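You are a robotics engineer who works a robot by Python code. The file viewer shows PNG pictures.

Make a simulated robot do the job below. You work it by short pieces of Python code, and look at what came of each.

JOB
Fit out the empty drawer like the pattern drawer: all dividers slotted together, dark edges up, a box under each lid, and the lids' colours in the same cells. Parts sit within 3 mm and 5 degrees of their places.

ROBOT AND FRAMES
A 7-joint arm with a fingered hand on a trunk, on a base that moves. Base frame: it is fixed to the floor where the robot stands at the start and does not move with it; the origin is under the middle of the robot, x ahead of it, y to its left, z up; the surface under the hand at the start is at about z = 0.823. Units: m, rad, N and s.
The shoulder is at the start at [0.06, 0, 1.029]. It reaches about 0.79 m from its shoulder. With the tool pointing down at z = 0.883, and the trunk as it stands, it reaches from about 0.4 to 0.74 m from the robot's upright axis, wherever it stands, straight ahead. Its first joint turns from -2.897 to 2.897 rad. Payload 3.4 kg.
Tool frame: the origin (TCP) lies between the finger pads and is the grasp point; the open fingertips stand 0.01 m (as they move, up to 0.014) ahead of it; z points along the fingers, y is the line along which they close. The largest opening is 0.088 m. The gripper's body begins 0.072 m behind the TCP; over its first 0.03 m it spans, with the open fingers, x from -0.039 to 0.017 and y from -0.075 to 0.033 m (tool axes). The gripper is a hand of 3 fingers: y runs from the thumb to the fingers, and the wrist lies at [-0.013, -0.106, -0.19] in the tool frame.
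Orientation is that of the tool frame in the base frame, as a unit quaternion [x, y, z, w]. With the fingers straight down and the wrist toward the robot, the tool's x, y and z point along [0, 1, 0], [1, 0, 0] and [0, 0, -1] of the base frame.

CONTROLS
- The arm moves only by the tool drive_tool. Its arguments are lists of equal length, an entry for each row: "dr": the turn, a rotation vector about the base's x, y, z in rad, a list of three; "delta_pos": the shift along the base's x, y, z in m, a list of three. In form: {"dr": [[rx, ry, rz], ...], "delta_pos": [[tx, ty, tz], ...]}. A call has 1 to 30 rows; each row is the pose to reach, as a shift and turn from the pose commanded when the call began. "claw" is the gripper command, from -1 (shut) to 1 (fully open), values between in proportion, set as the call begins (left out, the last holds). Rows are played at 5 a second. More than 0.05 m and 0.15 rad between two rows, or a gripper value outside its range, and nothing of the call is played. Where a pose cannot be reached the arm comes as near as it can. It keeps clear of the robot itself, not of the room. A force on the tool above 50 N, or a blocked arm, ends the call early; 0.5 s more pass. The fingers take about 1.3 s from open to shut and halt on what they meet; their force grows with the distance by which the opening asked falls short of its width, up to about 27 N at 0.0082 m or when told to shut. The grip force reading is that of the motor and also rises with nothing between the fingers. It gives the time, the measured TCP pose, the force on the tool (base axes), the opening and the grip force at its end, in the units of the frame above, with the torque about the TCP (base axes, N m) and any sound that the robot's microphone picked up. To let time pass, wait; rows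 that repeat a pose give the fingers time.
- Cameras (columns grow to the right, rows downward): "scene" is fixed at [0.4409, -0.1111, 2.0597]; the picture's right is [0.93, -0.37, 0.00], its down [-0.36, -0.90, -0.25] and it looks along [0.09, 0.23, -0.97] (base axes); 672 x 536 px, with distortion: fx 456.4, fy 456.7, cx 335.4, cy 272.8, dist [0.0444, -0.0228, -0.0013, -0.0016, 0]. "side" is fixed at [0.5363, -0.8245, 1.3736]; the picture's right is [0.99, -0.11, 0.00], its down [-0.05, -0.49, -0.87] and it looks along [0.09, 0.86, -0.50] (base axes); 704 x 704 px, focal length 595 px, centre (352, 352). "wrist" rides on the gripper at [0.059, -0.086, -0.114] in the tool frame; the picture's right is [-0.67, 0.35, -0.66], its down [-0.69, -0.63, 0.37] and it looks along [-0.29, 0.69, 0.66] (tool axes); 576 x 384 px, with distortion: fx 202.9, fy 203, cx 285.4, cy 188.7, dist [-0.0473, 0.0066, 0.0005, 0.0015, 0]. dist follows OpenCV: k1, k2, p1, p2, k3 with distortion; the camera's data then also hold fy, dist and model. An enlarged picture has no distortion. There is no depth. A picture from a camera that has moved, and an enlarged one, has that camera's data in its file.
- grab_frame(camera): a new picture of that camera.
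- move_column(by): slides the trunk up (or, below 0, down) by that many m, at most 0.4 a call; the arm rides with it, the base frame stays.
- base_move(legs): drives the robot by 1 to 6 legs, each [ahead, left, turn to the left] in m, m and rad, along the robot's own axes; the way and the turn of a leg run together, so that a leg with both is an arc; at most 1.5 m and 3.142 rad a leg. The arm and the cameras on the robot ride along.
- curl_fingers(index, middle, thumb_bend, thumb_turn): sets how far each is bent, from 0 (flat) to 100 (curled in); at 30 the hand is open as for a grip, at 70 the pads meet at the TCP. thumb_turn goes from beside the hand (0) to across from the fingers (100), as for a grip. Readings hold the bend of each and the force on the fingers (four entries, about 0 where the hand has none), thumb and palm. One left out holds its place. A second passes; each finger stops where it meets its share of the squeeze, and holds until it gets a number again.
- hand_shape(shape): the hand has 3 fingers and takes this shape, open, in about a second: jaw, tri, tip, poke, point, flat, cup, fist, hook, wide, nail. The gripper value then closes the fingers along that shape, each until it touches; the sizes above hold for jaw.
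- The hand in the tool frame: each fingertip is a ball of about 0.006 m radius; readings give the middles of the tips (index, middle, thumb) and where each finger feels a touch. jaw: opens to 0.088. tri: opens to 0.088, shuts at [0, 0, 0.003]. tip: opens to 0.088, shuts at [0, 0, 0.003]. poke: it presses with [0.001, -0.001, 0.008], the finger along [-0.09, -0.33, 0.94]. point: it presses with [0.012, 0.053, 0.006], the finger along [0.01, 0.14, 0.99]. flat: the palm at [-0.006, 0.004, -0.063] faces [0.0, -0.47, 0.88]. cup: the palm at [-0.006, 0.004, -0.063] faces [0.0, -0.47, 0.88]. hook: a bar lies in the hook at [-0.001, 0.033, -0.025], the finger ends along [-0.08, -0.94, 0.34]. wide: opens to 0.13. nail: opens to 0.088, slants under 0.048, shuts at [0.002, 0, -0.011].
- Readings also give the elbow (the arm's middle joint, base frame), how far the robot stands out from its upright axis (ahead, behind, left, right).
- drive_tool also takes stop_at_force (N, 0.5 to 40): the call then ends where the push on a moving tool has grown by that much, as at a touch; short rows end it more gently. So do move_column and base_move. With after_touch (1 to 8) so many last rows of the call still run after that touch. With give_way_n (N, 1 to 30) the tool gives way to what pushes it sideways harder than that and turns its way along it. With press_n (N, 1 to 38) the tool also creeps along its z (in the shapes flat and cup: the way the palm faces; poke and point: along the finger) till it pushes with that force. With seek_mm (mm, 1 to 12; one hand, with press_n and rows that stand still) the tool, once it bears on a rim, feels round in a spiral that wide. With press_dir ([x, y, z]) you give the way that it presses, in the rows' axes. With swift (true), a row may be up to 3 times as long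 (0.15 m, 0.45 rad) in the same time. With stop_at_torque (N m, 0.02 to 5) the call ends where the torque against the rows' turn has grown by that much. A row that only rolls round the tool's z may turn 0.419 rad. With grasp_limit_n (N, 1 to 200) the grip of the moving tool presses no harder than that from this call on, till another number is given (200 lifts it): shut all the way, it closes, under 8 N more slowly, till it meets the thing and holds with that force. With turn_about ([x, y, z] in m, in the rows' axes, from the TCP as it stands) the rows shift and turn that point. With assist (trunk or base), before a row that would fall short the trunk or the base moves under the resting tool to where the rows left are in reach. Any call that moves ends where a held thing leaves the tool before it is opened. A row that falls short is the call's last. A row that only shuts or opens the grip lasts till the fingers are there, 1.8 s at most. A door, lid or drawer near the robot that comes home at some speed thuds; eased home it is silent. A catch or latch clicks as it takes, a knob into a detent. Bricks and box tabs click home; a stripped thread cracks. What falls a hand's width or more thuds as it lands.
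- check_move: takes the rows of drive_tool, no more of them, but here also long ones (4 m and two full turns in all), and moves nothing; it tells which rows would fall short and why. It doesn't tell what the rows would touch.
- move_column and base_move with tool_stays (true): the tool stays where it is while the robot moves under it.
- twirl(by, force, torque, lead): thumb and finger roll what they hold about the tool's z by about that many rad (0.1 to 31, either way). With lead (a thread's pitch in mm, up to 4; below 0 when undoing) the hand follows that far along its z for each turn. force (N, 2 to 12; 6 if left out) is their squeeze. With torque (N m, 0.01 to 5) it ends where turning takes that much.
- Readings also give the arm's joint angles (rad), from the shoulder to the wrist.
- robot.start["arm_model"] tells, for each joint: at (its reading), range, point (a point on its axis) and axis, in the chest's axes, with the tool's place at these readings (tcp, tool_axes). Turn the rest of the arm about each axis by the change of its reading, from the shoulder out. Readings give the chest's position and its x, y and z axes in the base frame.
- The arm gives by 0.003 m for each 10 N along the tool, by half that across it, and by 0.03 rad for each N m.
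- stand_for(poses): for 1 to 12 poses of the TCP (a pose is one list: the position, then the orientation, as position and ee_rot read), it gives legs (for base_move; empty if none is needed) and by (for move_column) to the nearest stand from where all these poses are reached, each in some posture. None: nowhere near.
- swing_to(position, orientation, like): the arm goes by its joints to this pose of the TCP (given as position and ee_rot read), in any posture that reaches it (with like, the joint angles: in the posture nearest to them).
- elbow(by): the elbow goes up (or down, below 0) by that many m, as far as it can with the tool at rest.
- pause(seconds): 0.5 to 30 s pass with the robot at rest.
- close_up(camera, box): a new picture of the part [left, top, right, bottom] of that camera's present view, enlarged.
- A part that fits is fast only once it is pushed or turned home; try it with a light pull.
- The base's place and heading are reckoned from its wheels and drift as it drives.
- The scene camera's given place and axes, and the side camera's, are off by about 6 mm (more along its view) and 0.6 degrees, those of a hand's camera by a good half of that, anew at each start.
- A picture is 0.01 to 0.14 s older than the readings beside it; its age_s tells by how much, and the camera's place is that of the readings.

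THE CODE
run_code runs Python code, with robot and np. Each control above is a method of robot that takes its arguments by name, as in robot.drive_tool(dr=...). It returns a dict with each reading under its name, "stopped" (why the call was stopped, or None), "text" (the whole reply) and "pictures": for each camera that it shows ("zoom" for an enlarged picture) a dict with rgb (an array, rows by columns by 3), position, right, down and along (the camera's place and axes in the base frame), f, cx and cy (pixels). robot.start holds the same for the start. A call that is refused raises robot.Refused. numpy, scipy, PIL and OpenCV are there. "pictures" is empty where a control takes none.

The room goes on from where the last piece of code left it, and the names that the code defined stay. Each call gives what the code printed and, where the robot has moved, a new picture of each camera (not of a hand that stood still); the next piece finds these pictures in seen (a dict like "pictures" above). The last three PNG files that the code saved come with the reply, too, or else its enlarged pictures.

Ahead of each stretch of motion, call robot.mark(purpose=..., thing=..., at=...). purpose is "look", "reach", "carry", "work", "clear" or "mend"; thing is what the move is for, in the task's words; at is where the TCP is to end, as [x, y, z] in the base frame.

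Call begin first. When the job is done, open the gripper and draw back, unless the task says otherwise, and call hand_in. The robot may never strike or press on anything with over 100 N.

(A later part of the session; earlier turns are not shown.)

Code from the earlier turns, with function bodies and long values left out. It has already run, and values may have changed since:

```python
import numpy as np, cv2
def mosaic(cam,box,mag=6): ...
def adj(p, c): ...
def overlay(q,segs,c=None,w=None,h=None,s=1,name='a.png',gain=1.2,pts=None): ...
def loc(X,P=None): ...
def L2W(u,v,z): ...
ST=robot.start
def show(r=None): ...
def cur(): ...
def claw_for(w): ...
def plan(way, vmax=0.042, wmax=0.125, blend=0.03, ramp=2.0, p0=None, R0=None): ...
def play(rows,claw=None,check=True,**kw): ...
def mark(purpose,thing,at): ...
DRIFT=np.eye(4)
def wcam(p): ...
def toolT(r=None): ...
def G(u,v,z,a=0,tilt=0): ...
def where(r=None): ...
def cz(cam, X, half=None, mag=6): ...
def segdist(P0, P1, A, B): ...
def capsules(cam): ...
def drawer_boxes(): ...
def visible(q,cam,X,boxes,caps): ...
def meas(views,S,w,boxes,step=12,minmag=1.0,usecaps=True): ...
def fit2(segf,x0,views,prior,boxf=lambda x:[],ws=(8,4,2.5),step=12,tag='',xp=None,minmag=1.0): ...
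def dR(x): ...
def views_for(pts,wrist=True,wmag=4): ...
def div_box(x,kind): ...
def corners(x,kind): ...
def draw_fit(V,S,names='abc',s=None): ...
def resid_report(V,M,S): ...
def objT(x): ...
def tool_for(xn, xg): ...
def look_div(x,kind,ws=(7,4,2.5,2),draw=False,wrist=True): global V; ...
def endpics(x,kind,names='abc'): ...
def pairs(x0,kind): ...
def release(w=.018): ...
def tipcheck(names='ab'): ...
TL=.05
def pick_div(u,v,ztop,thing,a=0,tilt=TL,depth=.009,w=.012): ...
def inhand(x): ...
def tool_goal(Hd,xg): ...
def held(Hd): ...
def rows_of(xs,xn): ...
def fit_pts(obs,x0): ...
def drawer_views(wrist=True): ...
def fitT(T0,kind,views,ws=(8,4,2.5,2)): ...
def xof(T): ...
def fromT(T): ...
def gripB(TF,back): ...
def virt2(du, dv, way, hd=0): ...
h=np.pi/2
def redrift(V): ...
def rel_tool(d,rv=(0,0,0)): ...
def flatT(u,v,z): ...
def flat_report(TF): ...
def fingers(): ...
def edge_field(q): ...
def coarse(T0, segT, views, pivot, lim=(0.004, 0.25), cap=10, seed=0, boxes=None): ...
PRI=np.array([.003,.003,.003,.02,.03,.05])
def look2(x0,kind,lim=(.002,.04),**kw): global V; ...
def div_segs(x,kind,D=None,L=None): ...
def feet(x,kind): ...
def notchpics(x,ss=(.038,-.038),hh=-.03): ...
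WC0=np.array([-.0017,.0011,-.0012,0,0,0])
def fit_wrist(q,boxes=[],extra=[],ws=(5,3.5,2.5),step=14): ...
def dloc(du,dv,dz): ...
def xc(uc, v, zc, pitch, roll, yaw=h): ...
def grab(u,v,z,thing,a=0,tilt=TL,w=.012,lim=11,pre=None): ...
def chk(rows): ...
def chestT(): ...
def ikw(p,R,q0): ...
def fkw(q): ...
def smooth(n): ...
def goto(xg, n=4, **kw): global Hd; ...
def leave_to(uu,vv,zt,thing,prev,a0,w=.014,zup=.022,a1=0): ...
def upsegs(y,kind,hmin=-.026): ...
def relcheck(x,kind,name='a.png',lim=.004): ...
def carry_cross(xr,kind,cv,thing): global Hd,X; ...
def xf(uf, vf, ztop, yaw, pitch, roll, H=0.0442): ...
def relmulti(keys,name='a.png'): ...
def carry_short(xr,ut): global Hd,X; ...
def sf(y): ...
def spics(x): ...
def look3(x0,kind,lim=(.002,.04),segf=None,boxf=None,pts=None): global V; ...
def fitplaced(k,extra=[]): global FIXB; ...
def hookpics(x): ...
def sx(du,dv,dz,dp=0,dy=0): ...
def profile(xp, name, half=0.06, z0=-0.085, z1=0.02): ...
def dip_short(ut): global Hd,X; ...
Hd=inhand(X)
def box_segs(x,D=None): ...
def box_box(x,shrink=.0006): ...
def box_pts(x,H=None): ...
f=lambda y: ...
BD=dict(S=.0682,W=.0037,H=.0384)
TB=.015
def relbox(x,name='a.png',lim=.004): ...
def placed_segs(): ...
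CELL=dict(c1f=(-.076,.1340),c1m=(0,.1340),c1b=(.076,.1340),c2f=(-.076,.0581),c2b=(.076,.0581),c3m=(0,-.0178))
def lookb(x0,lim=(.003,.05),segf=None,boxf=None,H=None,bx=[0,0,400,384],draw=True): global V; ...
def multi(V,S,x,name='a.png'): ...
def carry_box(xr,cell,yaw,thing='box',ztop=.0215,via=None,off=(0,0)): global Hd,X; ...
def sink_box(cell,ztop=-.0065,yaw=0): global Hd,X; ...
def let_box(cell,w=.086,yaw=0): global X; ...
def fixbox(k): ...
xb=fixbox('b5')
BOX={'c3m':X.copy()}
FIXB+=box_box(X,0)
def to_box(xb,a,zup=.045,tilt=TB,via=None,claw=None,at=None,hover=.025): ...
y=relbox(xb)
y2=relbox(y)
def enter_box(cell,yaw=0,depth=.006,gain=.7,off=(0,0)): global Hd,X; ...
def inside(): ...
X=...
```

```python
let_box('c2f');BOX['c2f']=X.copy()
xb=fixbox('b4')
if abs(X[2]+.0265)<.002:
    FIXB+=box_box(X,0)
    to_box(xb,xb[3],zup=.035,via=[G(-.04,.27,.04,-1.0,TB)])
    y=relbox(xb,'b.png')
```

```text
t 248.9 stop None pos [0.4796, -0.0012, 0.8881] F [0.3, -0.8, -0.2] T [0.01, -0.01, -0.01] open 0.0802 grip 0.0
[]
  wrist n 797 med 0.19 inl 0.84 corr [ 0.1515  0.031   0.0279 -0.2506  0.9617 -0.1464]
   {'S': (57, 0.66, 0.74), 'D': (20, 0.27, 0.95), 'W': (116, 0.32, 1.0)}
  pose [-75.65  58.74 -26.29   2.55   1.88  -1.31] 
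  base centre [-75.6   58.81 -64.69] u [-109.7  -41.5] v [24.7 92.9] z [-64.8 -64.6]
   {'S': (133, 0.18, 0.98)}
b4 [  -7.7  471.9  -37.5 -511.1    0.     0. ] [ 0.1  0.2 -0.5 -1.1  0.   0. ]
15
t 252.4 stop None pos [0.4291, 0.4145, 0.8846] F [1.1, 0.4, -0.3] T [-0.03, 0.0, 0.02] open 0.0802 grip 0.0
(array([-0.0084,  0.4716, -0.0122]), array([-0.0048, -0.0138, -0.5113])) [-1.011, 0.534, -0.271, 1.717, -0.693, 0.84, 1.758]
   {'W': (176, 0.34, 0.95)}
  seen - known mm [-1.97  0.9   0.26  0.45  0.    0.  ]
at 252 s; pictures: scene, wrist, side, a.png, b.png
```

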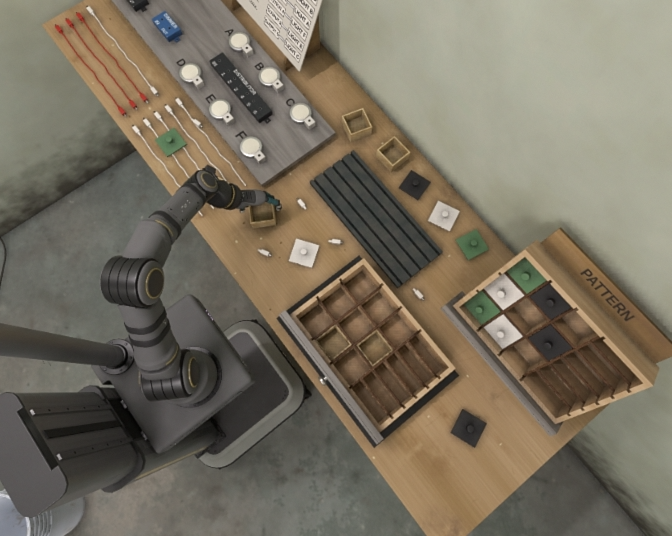

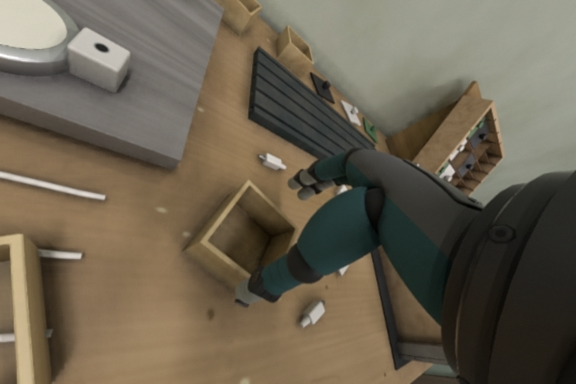

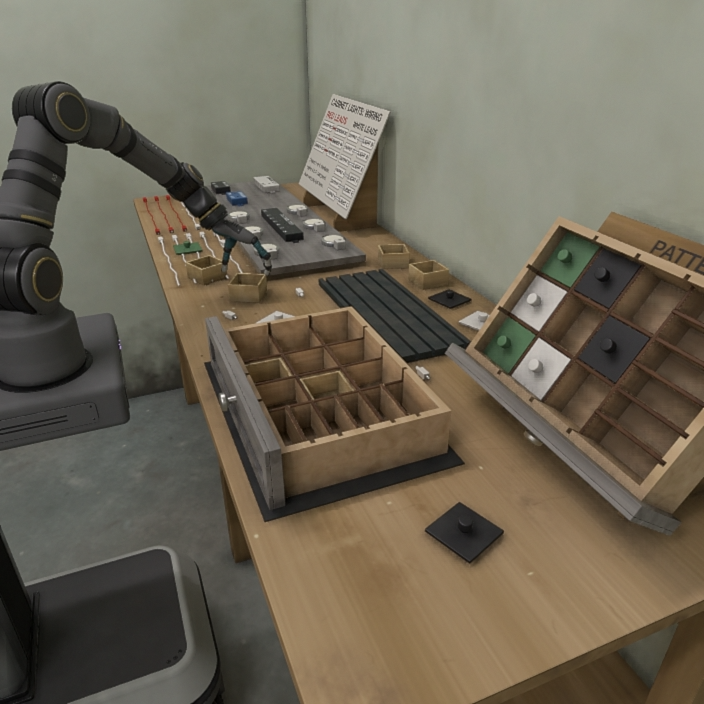

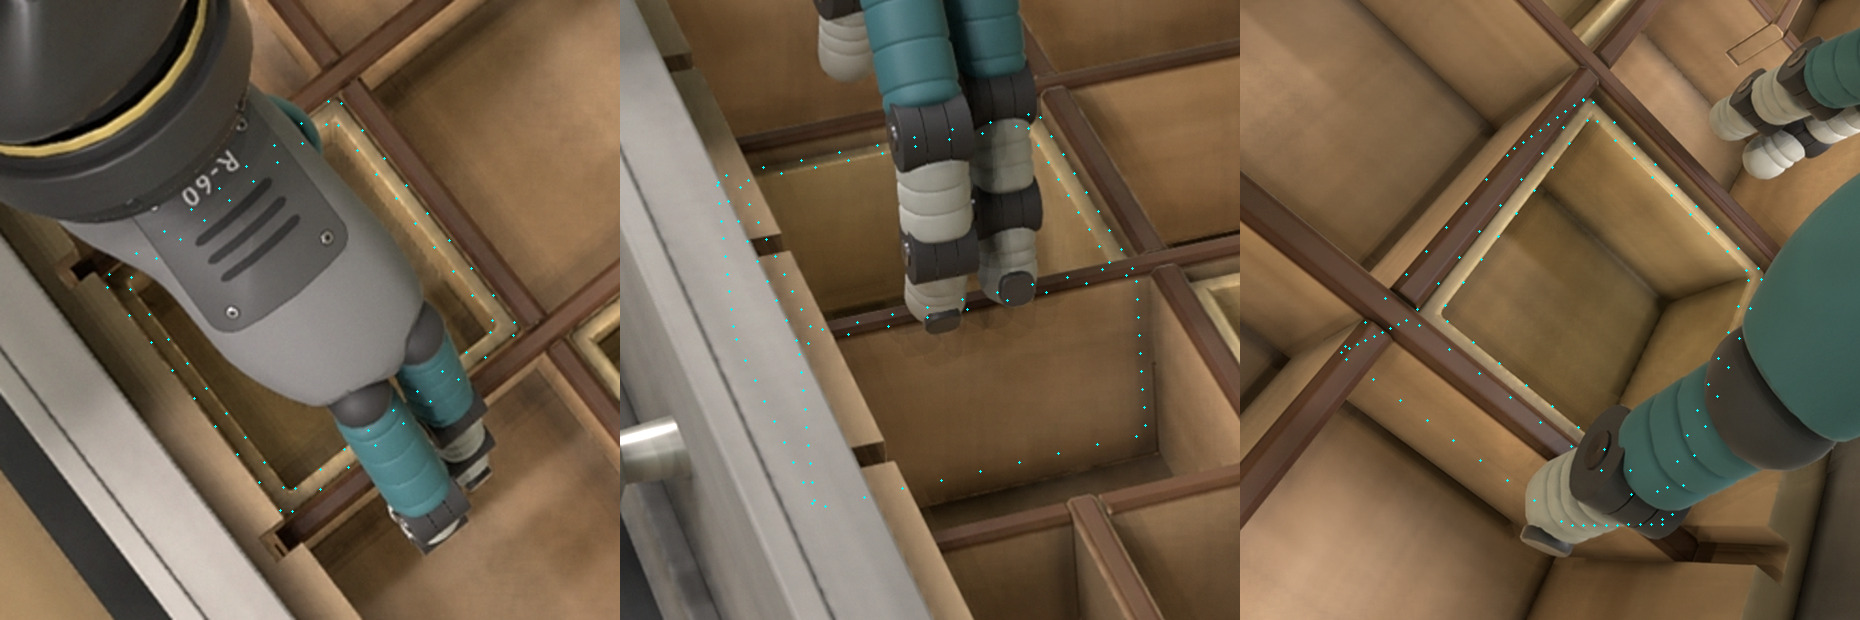

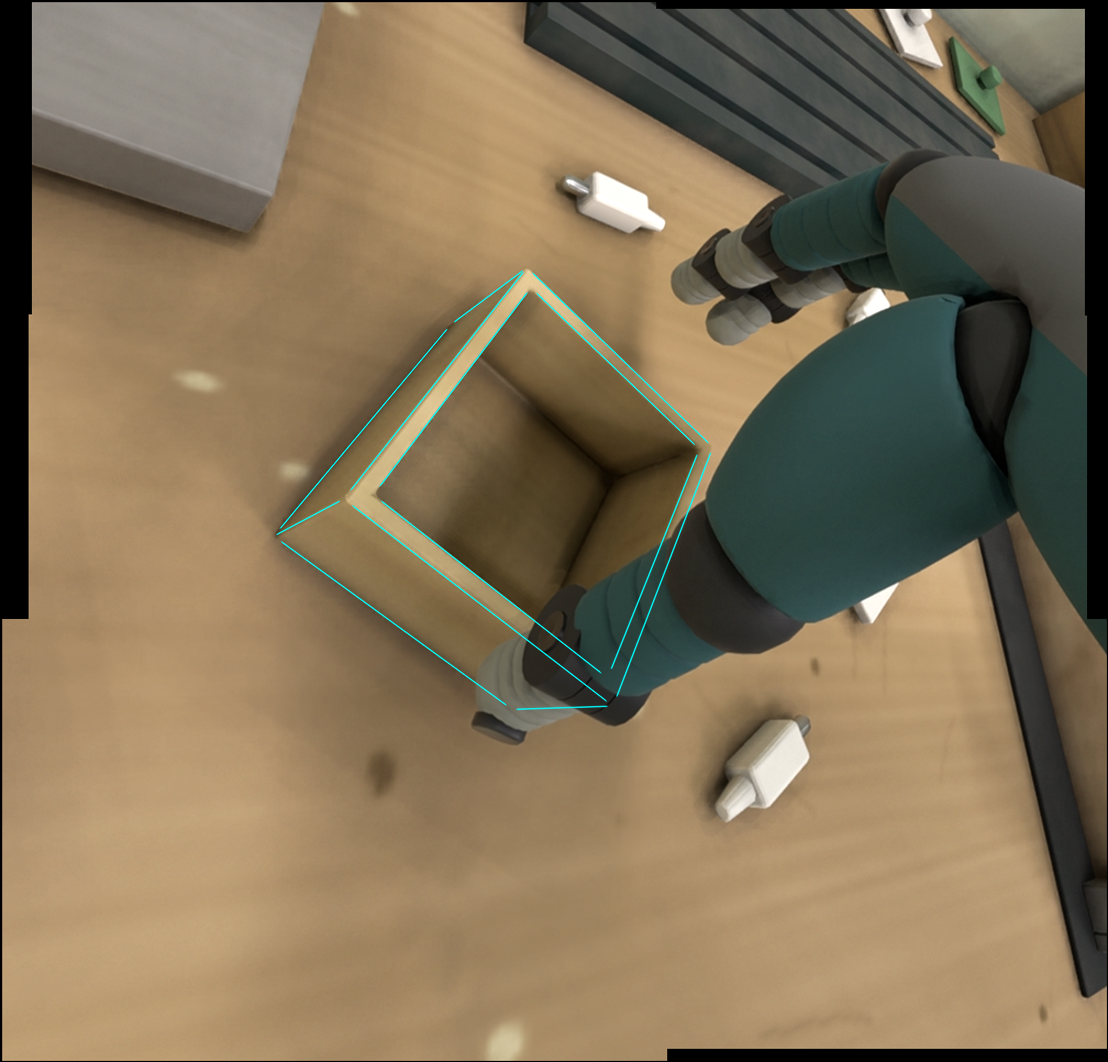

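```python
grab(y[0],y[1]+.0005,y[2]-.0015,'box',a=y[3],tilt=TB,w=None,lim=9)
y2=relbox(y);y2[2]=y[2]
carry_box(y2,'c1m',0,off=(0,-.004))
X=lookb(held(Hd),lim=(.004,.1))
```

```text
t 253.9 stop None pos [0.4274, 0.4151, 0.8582] F [0.3, 0.4, 0.2] T [0.01, 0.0, 0.02] open 0.0802 grip 0.0
(array([-0.0099,  0.4726, -0.0386]), array([-0.0036, -0.0154, -0.5113]))
t 255.5 stop None pos [0.4274, 0.415, 0.8582] F [-0.7, -0.4, 0.3] T [0.01, 0.01, 0.01] open 0.0652 grip 9.1
  tips [[0.005, 0.0393, 0.0034], [-0.0095, 0.0402, 0.0032], [0.0003, -0.0366, 0.0028]] touch [[0.0052, 0.0356, 0.002], [-0.0091, 0.0359, 0.0026], [-0.0012, -0.0324, 0.0035]] forces [5.6, 2.9, 0.0, 0.0, 8.3, 0.1] bend [39.0, 39.0, 42.0, 99.0]
   {'W': (143, 0.3, 0.83)}
  seen - known mm [ 0.91  1.9  -0.12  6.    0.    0.  ]
16
t 259.3 stop None pos [0.5327, 0.0866, 0.9163] F [0.1, 0.7, -0.3] T [-0.03, -0.01, 0.0] open 0.0638 grip 8.4
(array([-0.0006,  0.1278,  0.0195]), array([-0.0016, -0.0112, -0.0094])) [-0.476, 0.134, -0.812, 2.192, 0.93, 0.342, -1.098]
  tips [[0.0056, 0.0379, 0.0032], [-0.0095, 0.0402, 0.0032], [0.0003, -0.0366, 0.0028]] touch [[0.005, 0.0364, 0.0028], [-0.0096, 0.0359, 0.0033], [-0.0001, -0.033, 0.003]] forces [5.6, 2.8, 0.1, 0.1, 8.3, 0.1] bend [40.0, 39.0, 42.0, 99.0]
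  wrist n 301 med 0.14 inl 0.95 corr [0.2516 0.0062 0.2014 0.3155 1.7617 0.0005]
   {'S': (26, 0.29, 0.88), 'D': (146, 0.33, 0.77), 'W': (167, 0.27, 0.95)}
  pose [  1.75 128.24  22.42  -1.46  18.53   4.03] 
  base centre [  1.59 128.96 -15.98] u [-32.5  35.6] v [ 94.9 163. ] z [-16.7 -15.2]
at 259 s; pictures: scene, wrist, side, a.png
```

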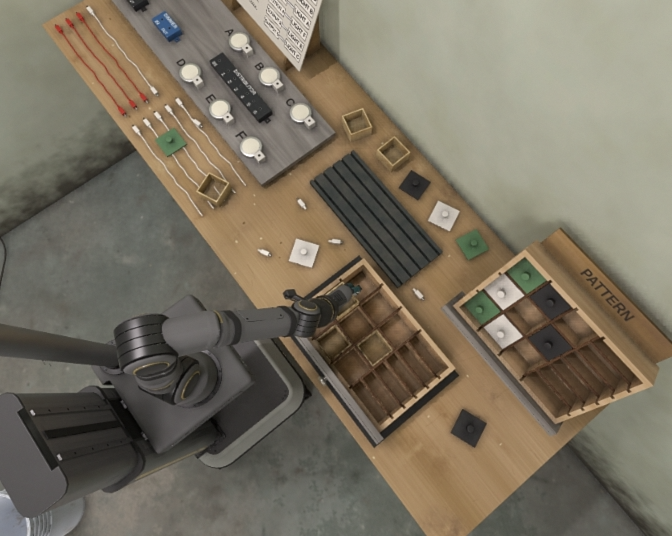

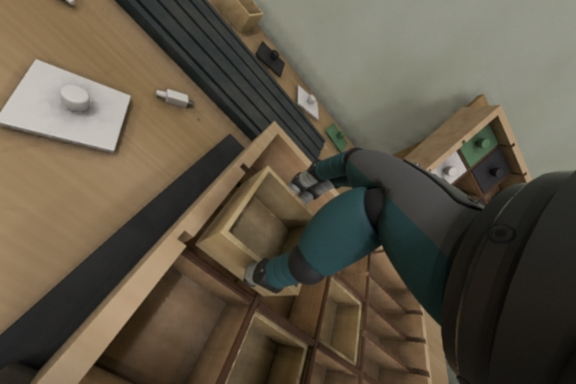

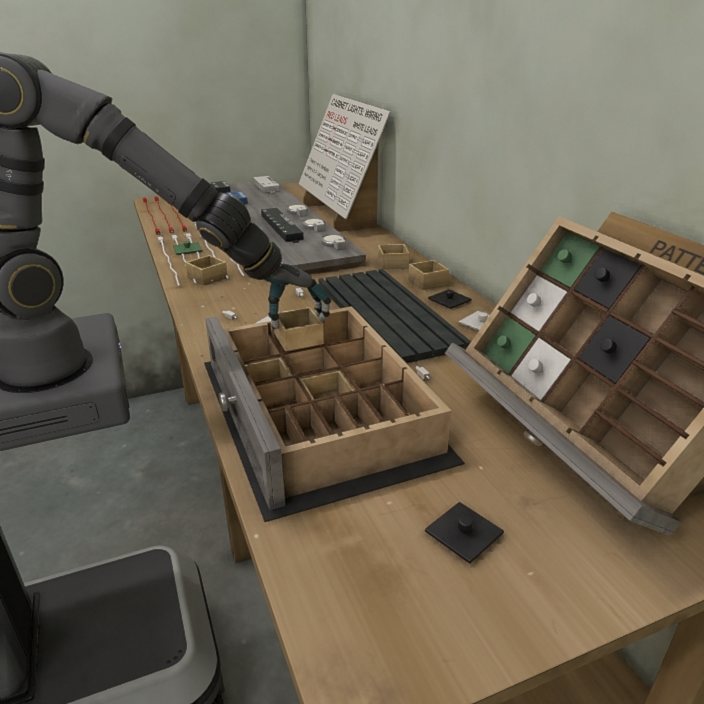

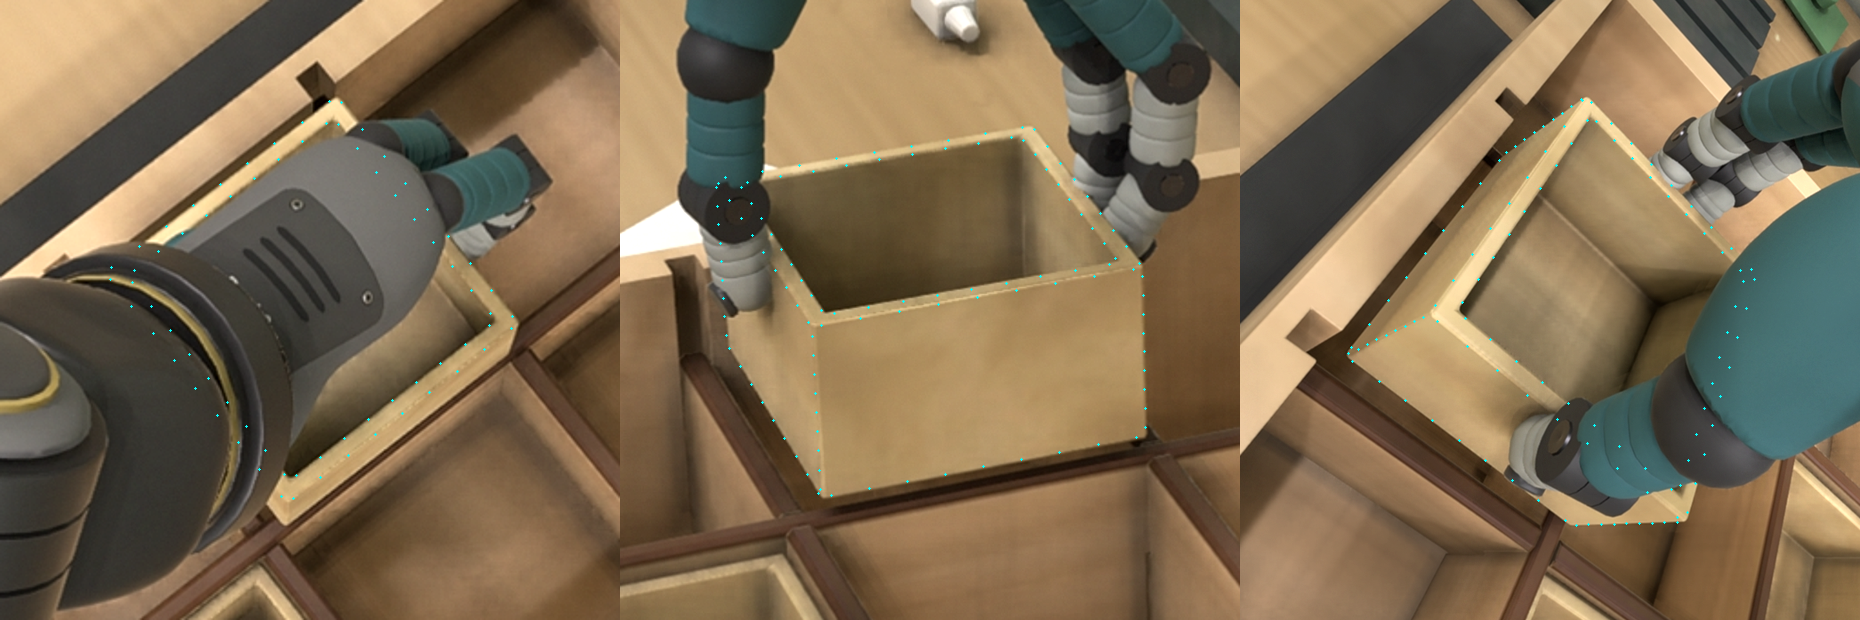

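```python
print(where(), np.round(X*1000,1))
```

```text
(array([-0.0006,  0.1278,  0.0195]), array([-0.0016, -0.0112, -0.0094])) [  1.7 128.2  22.4  -1.5  18.5   4. ]
at 259 s; pictures: none, as the robot has not moved
```

```python
mark('carry','box',G(*CELL['c1m'],-.010)[0])
enter_box('c1m');print(inside())
```

```text
t 260.9 stop None pos [0.531, 0.0915, 0.905] F [0.3, 0.9, -0.9] T [0.01, 0.01, 0.0] open 0.0638 grip 9.0
  tips [[0.0056, 0.0379, 0.0032], [-0.0095, 0.0402, 0.0032], [0.0003, -0.0366, 0.0028]] touch [[0.006, 0.0359, 0.0029], [-0.009, 0.0352, 0.0029], [0.0001, -0.0335, 0.0034]] forces [5.6, 2.8, 0.0, 0.0, 8.3, 0.1] bend [40.0, 39.0, 42.0, 99.0]
  wrist n 261 med 0.12 inl 0.96 corr [-0.1169 -0.0299  0.0837  0.1599 -0.0719  0.284 ]
   {'S': (38, 0.78, 0.71), 'D': (105, 0.29, 0.86), 'W': (116, 0.3, 0.92)}
  pose [ -0.12 134.07  10.91   2.74   3.86  -2.04] 
  base centre [ -0.04 134.22 -27.49] u [-34.1  34. ] v [100.1 168.3] z [-27.7 -27.3]
True
at 261 s; pictures: scene, wrist, side, a.png
```

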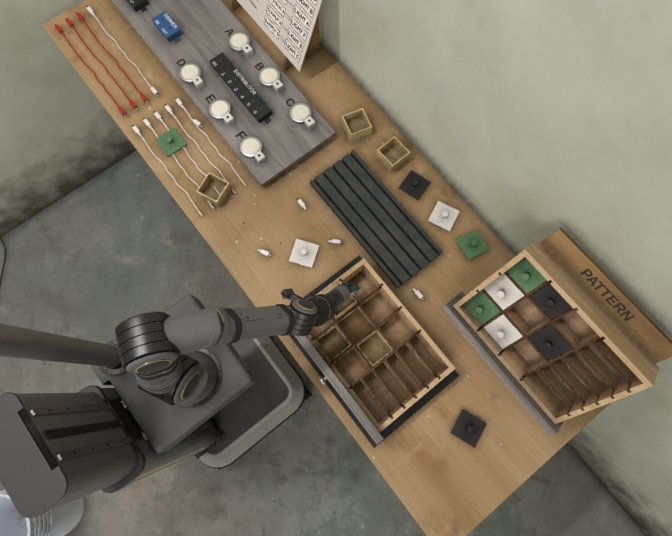

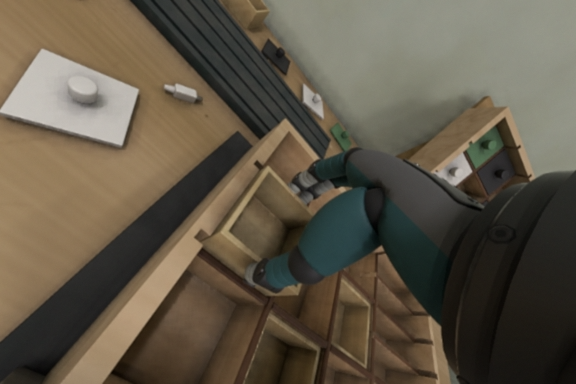

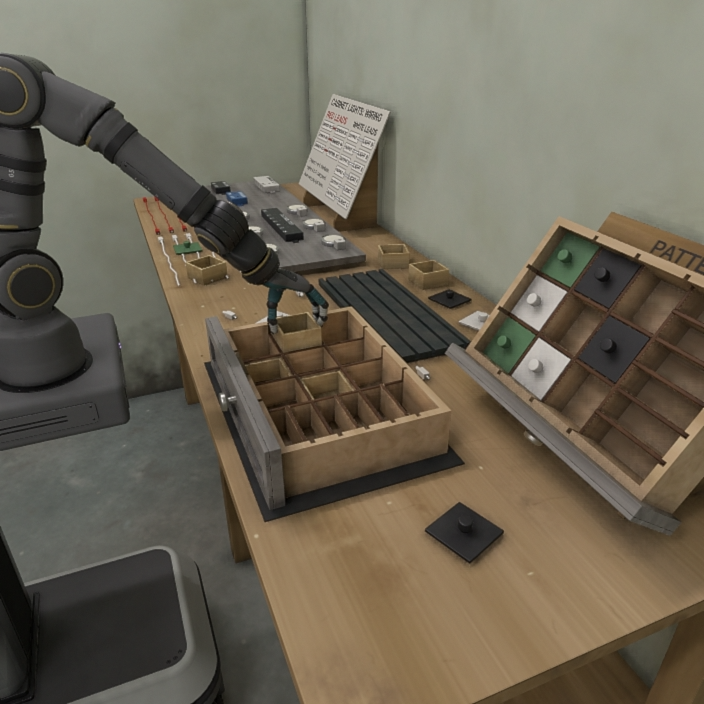

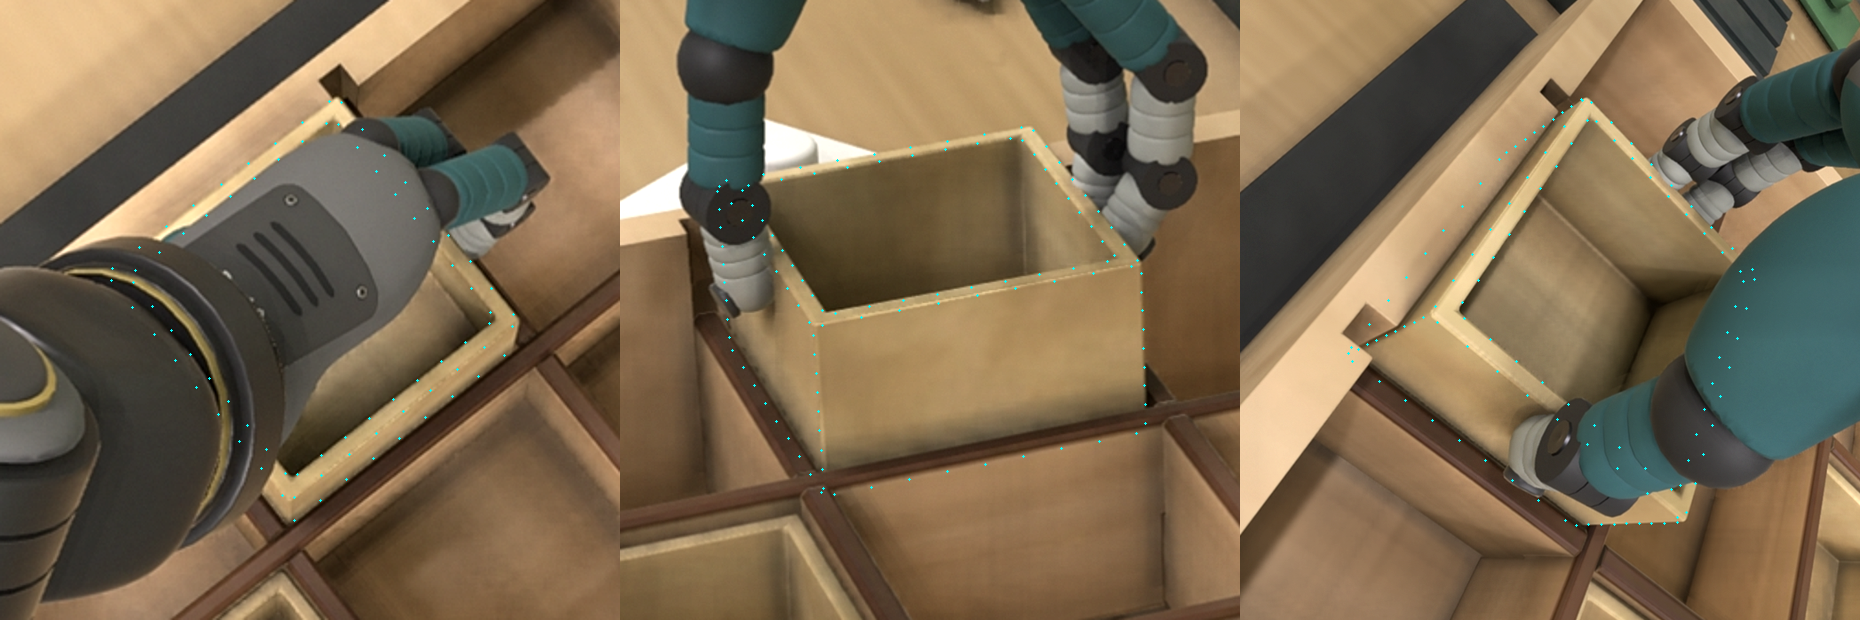

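```python
r=sink_box('c1m',ztop=-.0075)
if ST['stopped'] is None:
    let_box('c1m')
```

```text
t 262.7 stop None pos [0.5313, 0.0924, 0.8863] F [0.2, 1.3, -0.2] T [-0.03, 0.03, 0.0] open 0.0638 grip 8.6
  tips [[0.0056, 0.0379, 0.0032], [-0.0095, 0.0402, 0.0032], [0.0003, -0.0366, 0.0028]] touch [[0.006, 0.0359, 0.0029], [-0.0084, 0.0359, 0.0026], [-0.0001, -0.0319, 0.0023]] forces [5.4, 2.7, 0.0, 0.1, 8.6, 0.0] bend [40.0, 39.0, 42.0, 99.0]
t 267.8 stop None pos [0.5317, 0.0906, 0.8875] F [-1.1, 0.5, 0.4] T [0.0, 0.02, -0.01] open 0.0802 grip 0.0
[]
  wrist n 294 med 0.11 inl 0.96 corr [-0.069   0.1069 -0.0516 -1.1465 -0.3019 -0.2264]
   {'S': (11, 0.1, 1.0), 'D': (81, 0.27, 0.73), 'W': (75, 0.23, 0.96)}
  pose [ -0.12 133.59 -26.22   2.22   1.14   4.19] 
  base centre [ -0.28 133.64 -64.62] u [-34.4  33.8] v [ 99.6 167.7] z [-64.8 -64.4]
at 268 s; pictures: scene, wrist, side, a.png
```

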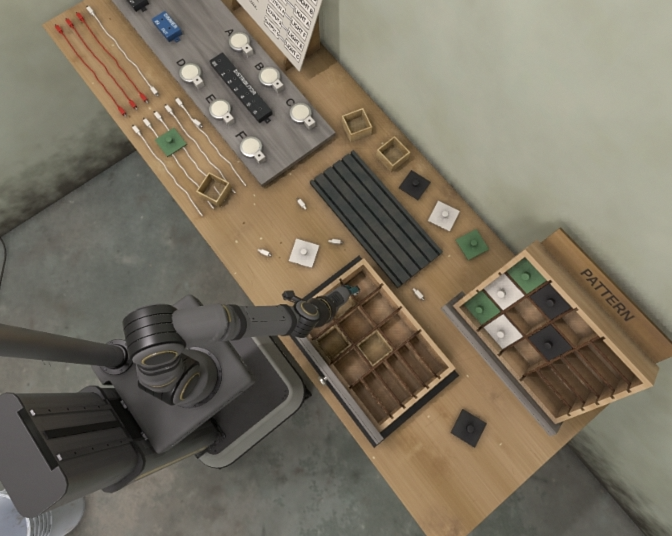

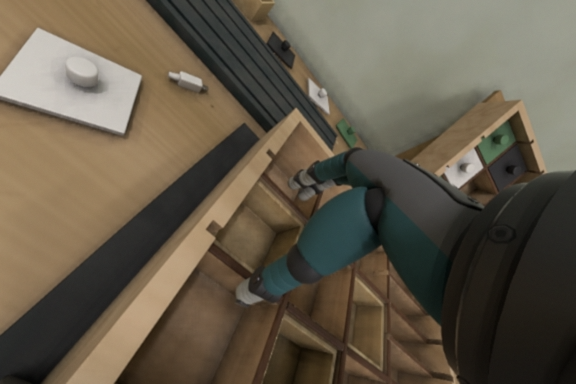

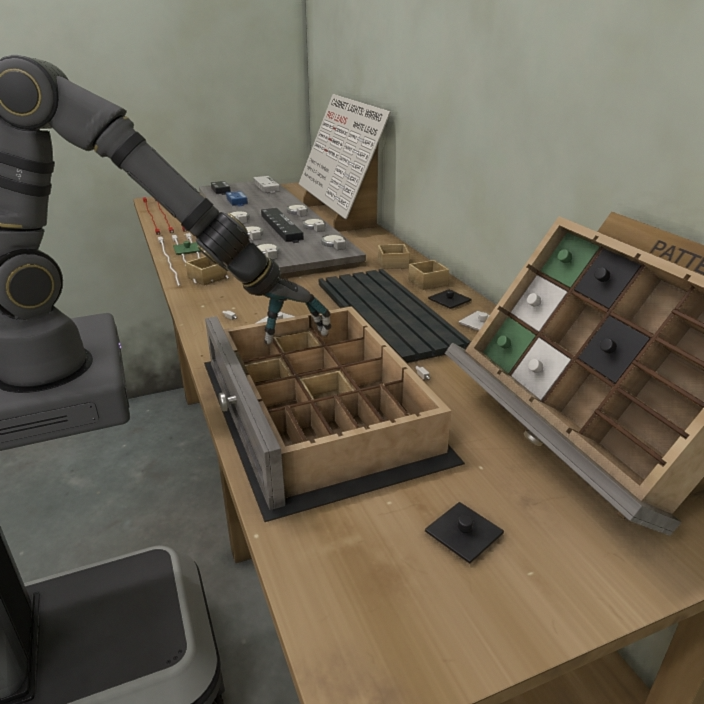

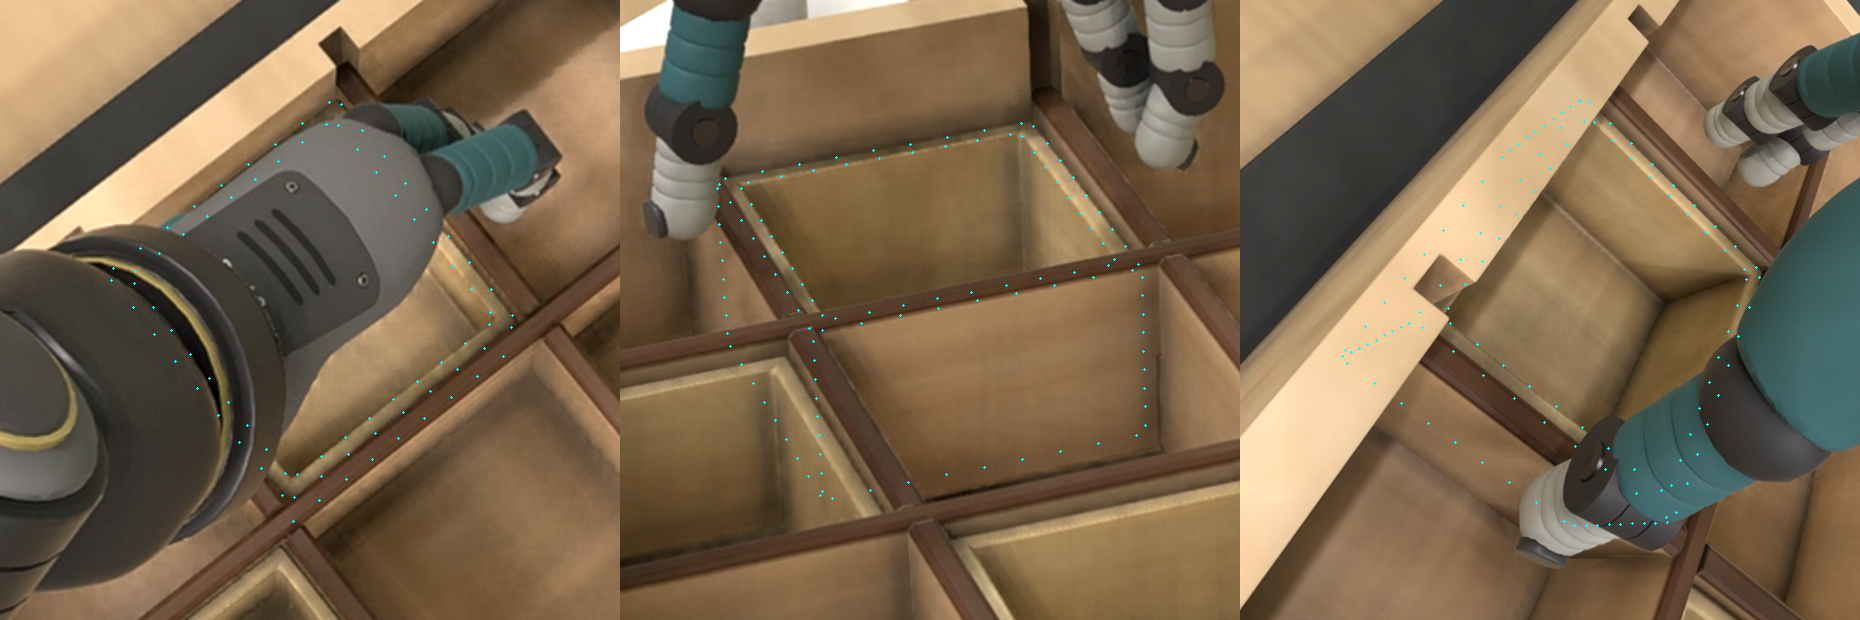

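```python
BOX['c1m']=X; FIXB+=box_box(X,0)
xb=fixbox('b3')
q1=cz('scene',L2W(*xb[:3]));q2=cz('side',L2W(*xb[:3]))
multi({'S':q1,'D':q2},box_segs(xb),xb)
WM=BD['S']/2-BD['W']/2
def wallpt(x,a):
    return np.array(x[:2])-WM*np.array([np.cos(a),np.sin(a)])
a=xb[3];tu,tv=wallpt(xb,a);print(tu,tv,a)
print(virt2(0,0,[G(0,.134,.05,0,TB),G(tu,tv,.045,a,TL),G(tu,tv,-.041,a,TL),G(tu,tv,.055,a,TL),G(-.076,.102,.055,h,TL),G(-.076,.102,-.012,h,TL)]))
```

```text
{'S': (139, 0.13, 0.98), 'D': (56, 0.81, 0.55)}
b3 [-73.3 612.2 -37.5 408.8   0.    0. ] [ 0.1 -0.2 -0.   0.9  0.   0. ]
-0.10290977464412789 0.5994046712268082 0.40882521027842933
every row is in reach
at 268 s; pictures: scene, wrist, side, a.png
```

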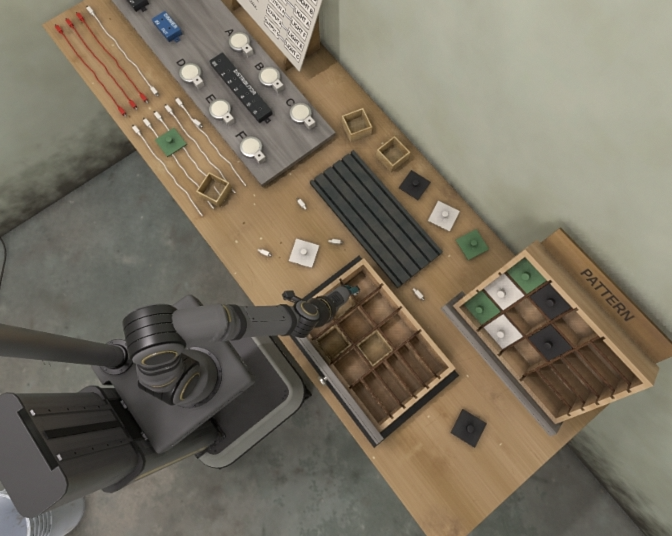

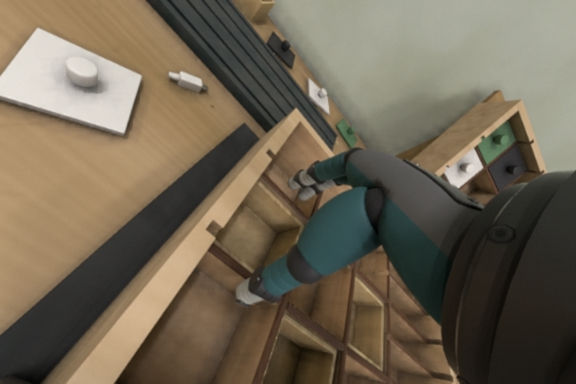

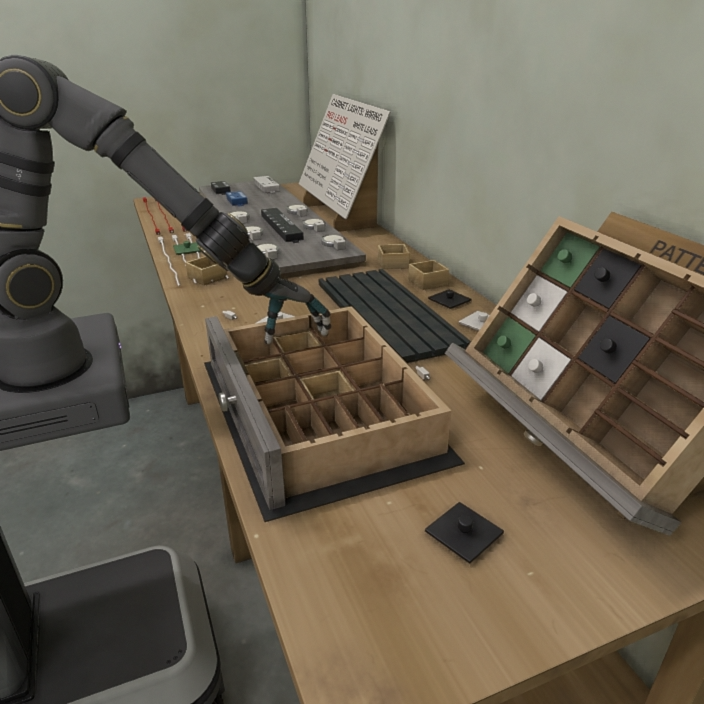

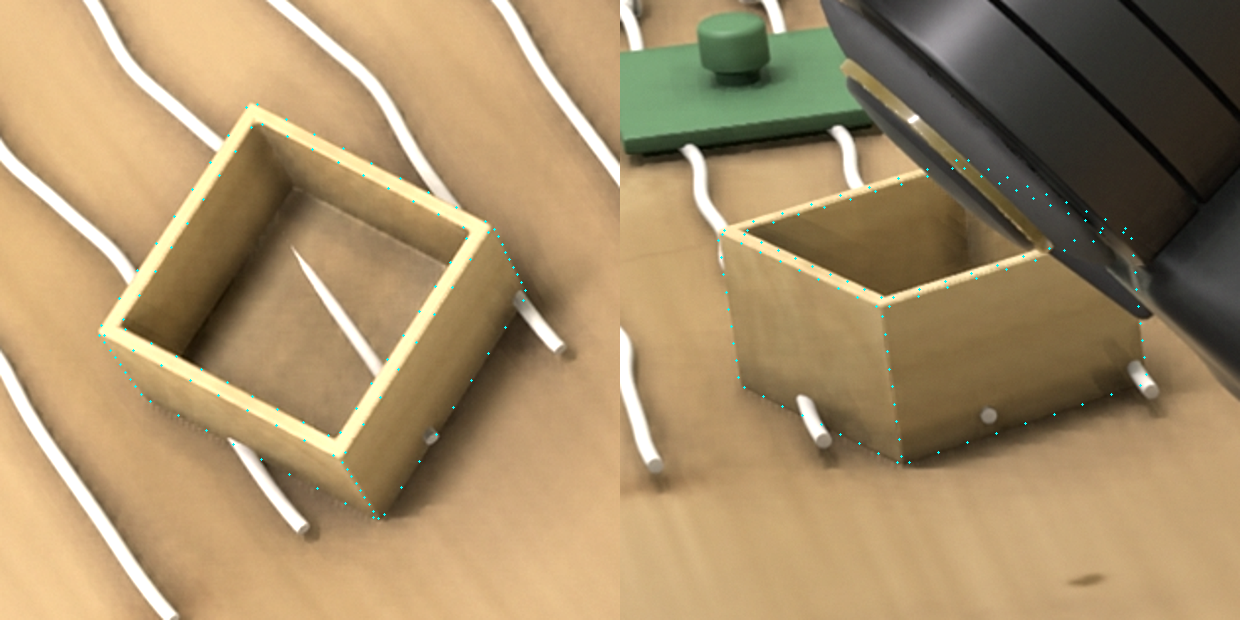

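```python
to_box(xb,a,zup=.042,tilt=TL,claw=claw_for(.026),at=(tu,tv),hover=.02)
xr=relbox(xb)
```

```text
17
t 271.7 stop None pos [0.3036, 0.5128, 0.8795] F [0.2, -0.5, 0.6] T [-0.03, 0.01, 0.02] open 0.0251 grip 0.0
(array([-0.1015,  0.601 , -0.0173]), array([ 0.0097, -0.0532,  0.4095])) [-0.96, 0.428, 0.066, 1.895, -1.112, 0.45, 1.545]
   {'W': (130, 0.33, 0.96)}
  seen - known mm [-2.71  1.82  0.96 -3.25  0.    0.  ]
at 272 s; pictures: scene, wrist, side, a.png
```

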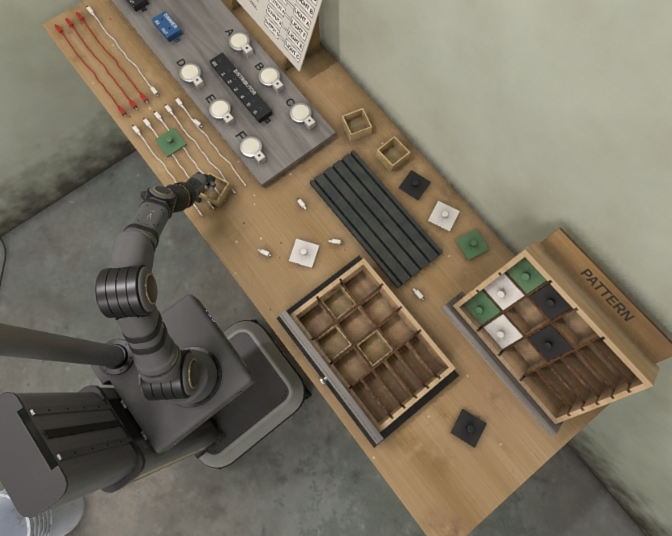

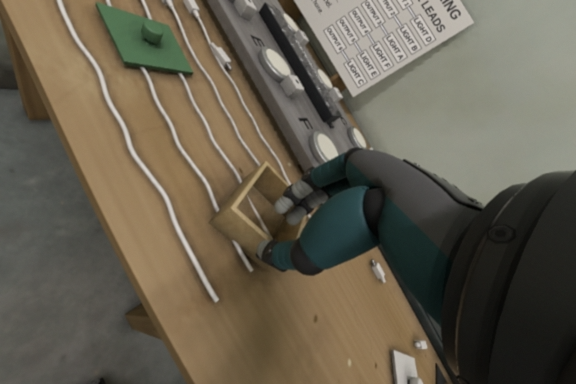

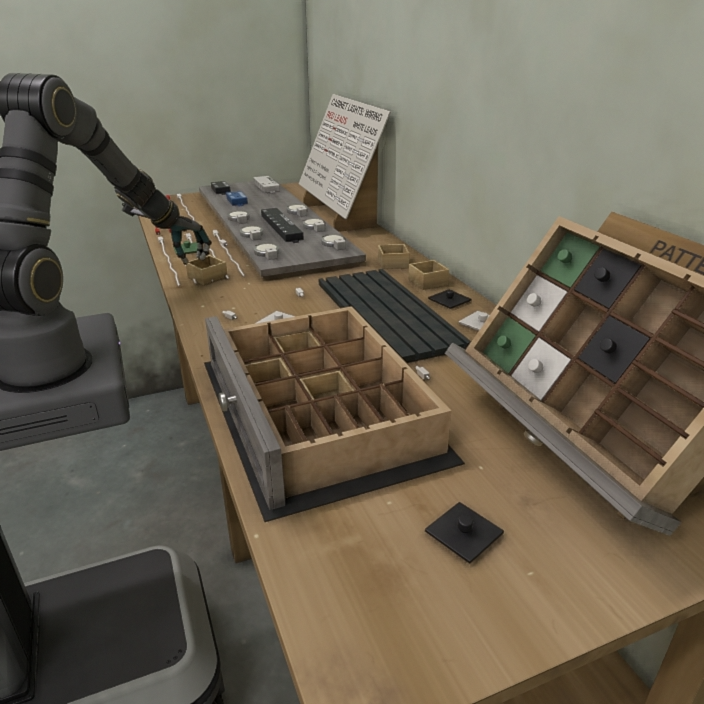

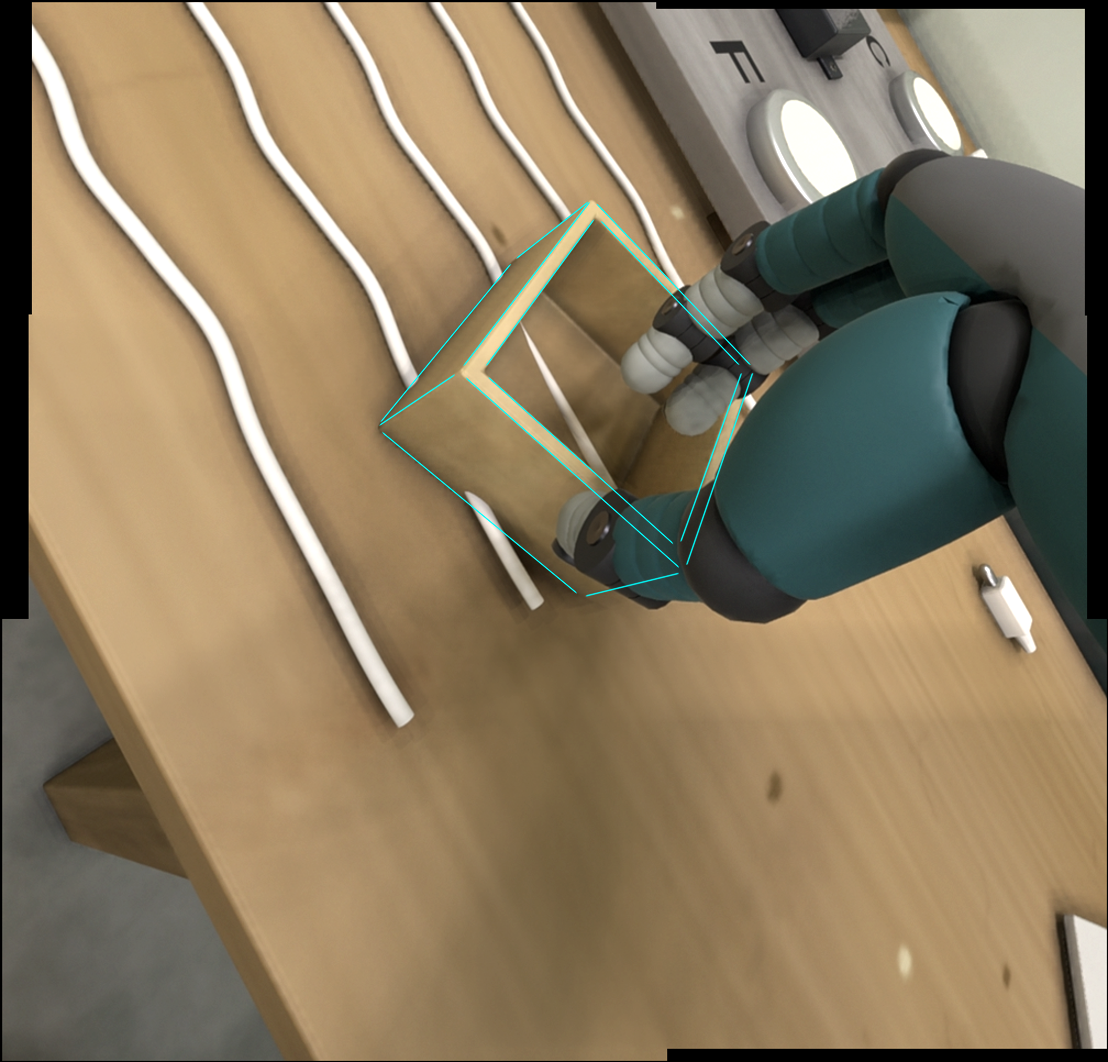

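```python
a=xr[3];tu,tv=wallpt(xr,a)
grab(tu,tv,xr[2]-.0042,'box',a=a,tilt=TL,w=.014,lim=11)
def relbox6(x,name='a.png',lim=(.003,.05)):
    q=wcam(mosaic('wrist',[120,110,400,384],mag=3.5));q=adj(q,WC0)
    T1=coarse(objT(x),lambda T:box_segs(xof(T)),{'W':q},(DRIFT@toolT())[:3,3],lim=lim,cap=6,boxes=box_box(x,.0015))
    y=fit2(box_segs,xof(T1),{'W':q},PRI,boxf=lambda y:box_box(y,.0012),ws=(4,2.5,2),step=8)
    overlay(q,[(s[0],s[1]) for s in box_segs(y) if s[2](q['position'])],s=1.1,name=name,gain=1.3)
    print('  pose',np.round(y*1000,2),' seen - known mm',np.round((y-x)*1000,2));return y
xr2=relbox(xr)
```

```text
t 273.0 stop None pos [0.2973, 0.5111, 0.8559] F [-0.2, 0.4, 0.2] T [-0.01, 0.03, -0.01] open 0.0131 grip 0.1
(array([-0.108 ,  0.6012, -0.0409]), array([ 0.0097, -0.0532,  0.4095]))
t 274.3 stop None pos [0.2973, 0.511, 0.8558] F [-0.7, -0.3, -0.6] T [0.02, -0.02, 0.0] open 0.0 grip 10.1
  tips [[0.007, 0.0029, 0.0044], [-0.0102, 0.006, 0.0029], [-0.0004, -0.0078, 0.0012]] touch [[0.0059, -0.0007, 0.0034], [-0.0105, 0.0026, 0.0025], [0.0009, -0.0031, 0.0019]] forces [7.6, 3.2, 0.1, 0.0, 10.4, 0.0] bend [69.0, 70.0, 69.0, 100.0]
   {'W': (71, 0.57, 0.69)}
  seen - known mm [-2.45  1.54 -4.87 -0.13  0.    0.  ]
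at 274 s; pictures: scene, wrist, side, a.png
```

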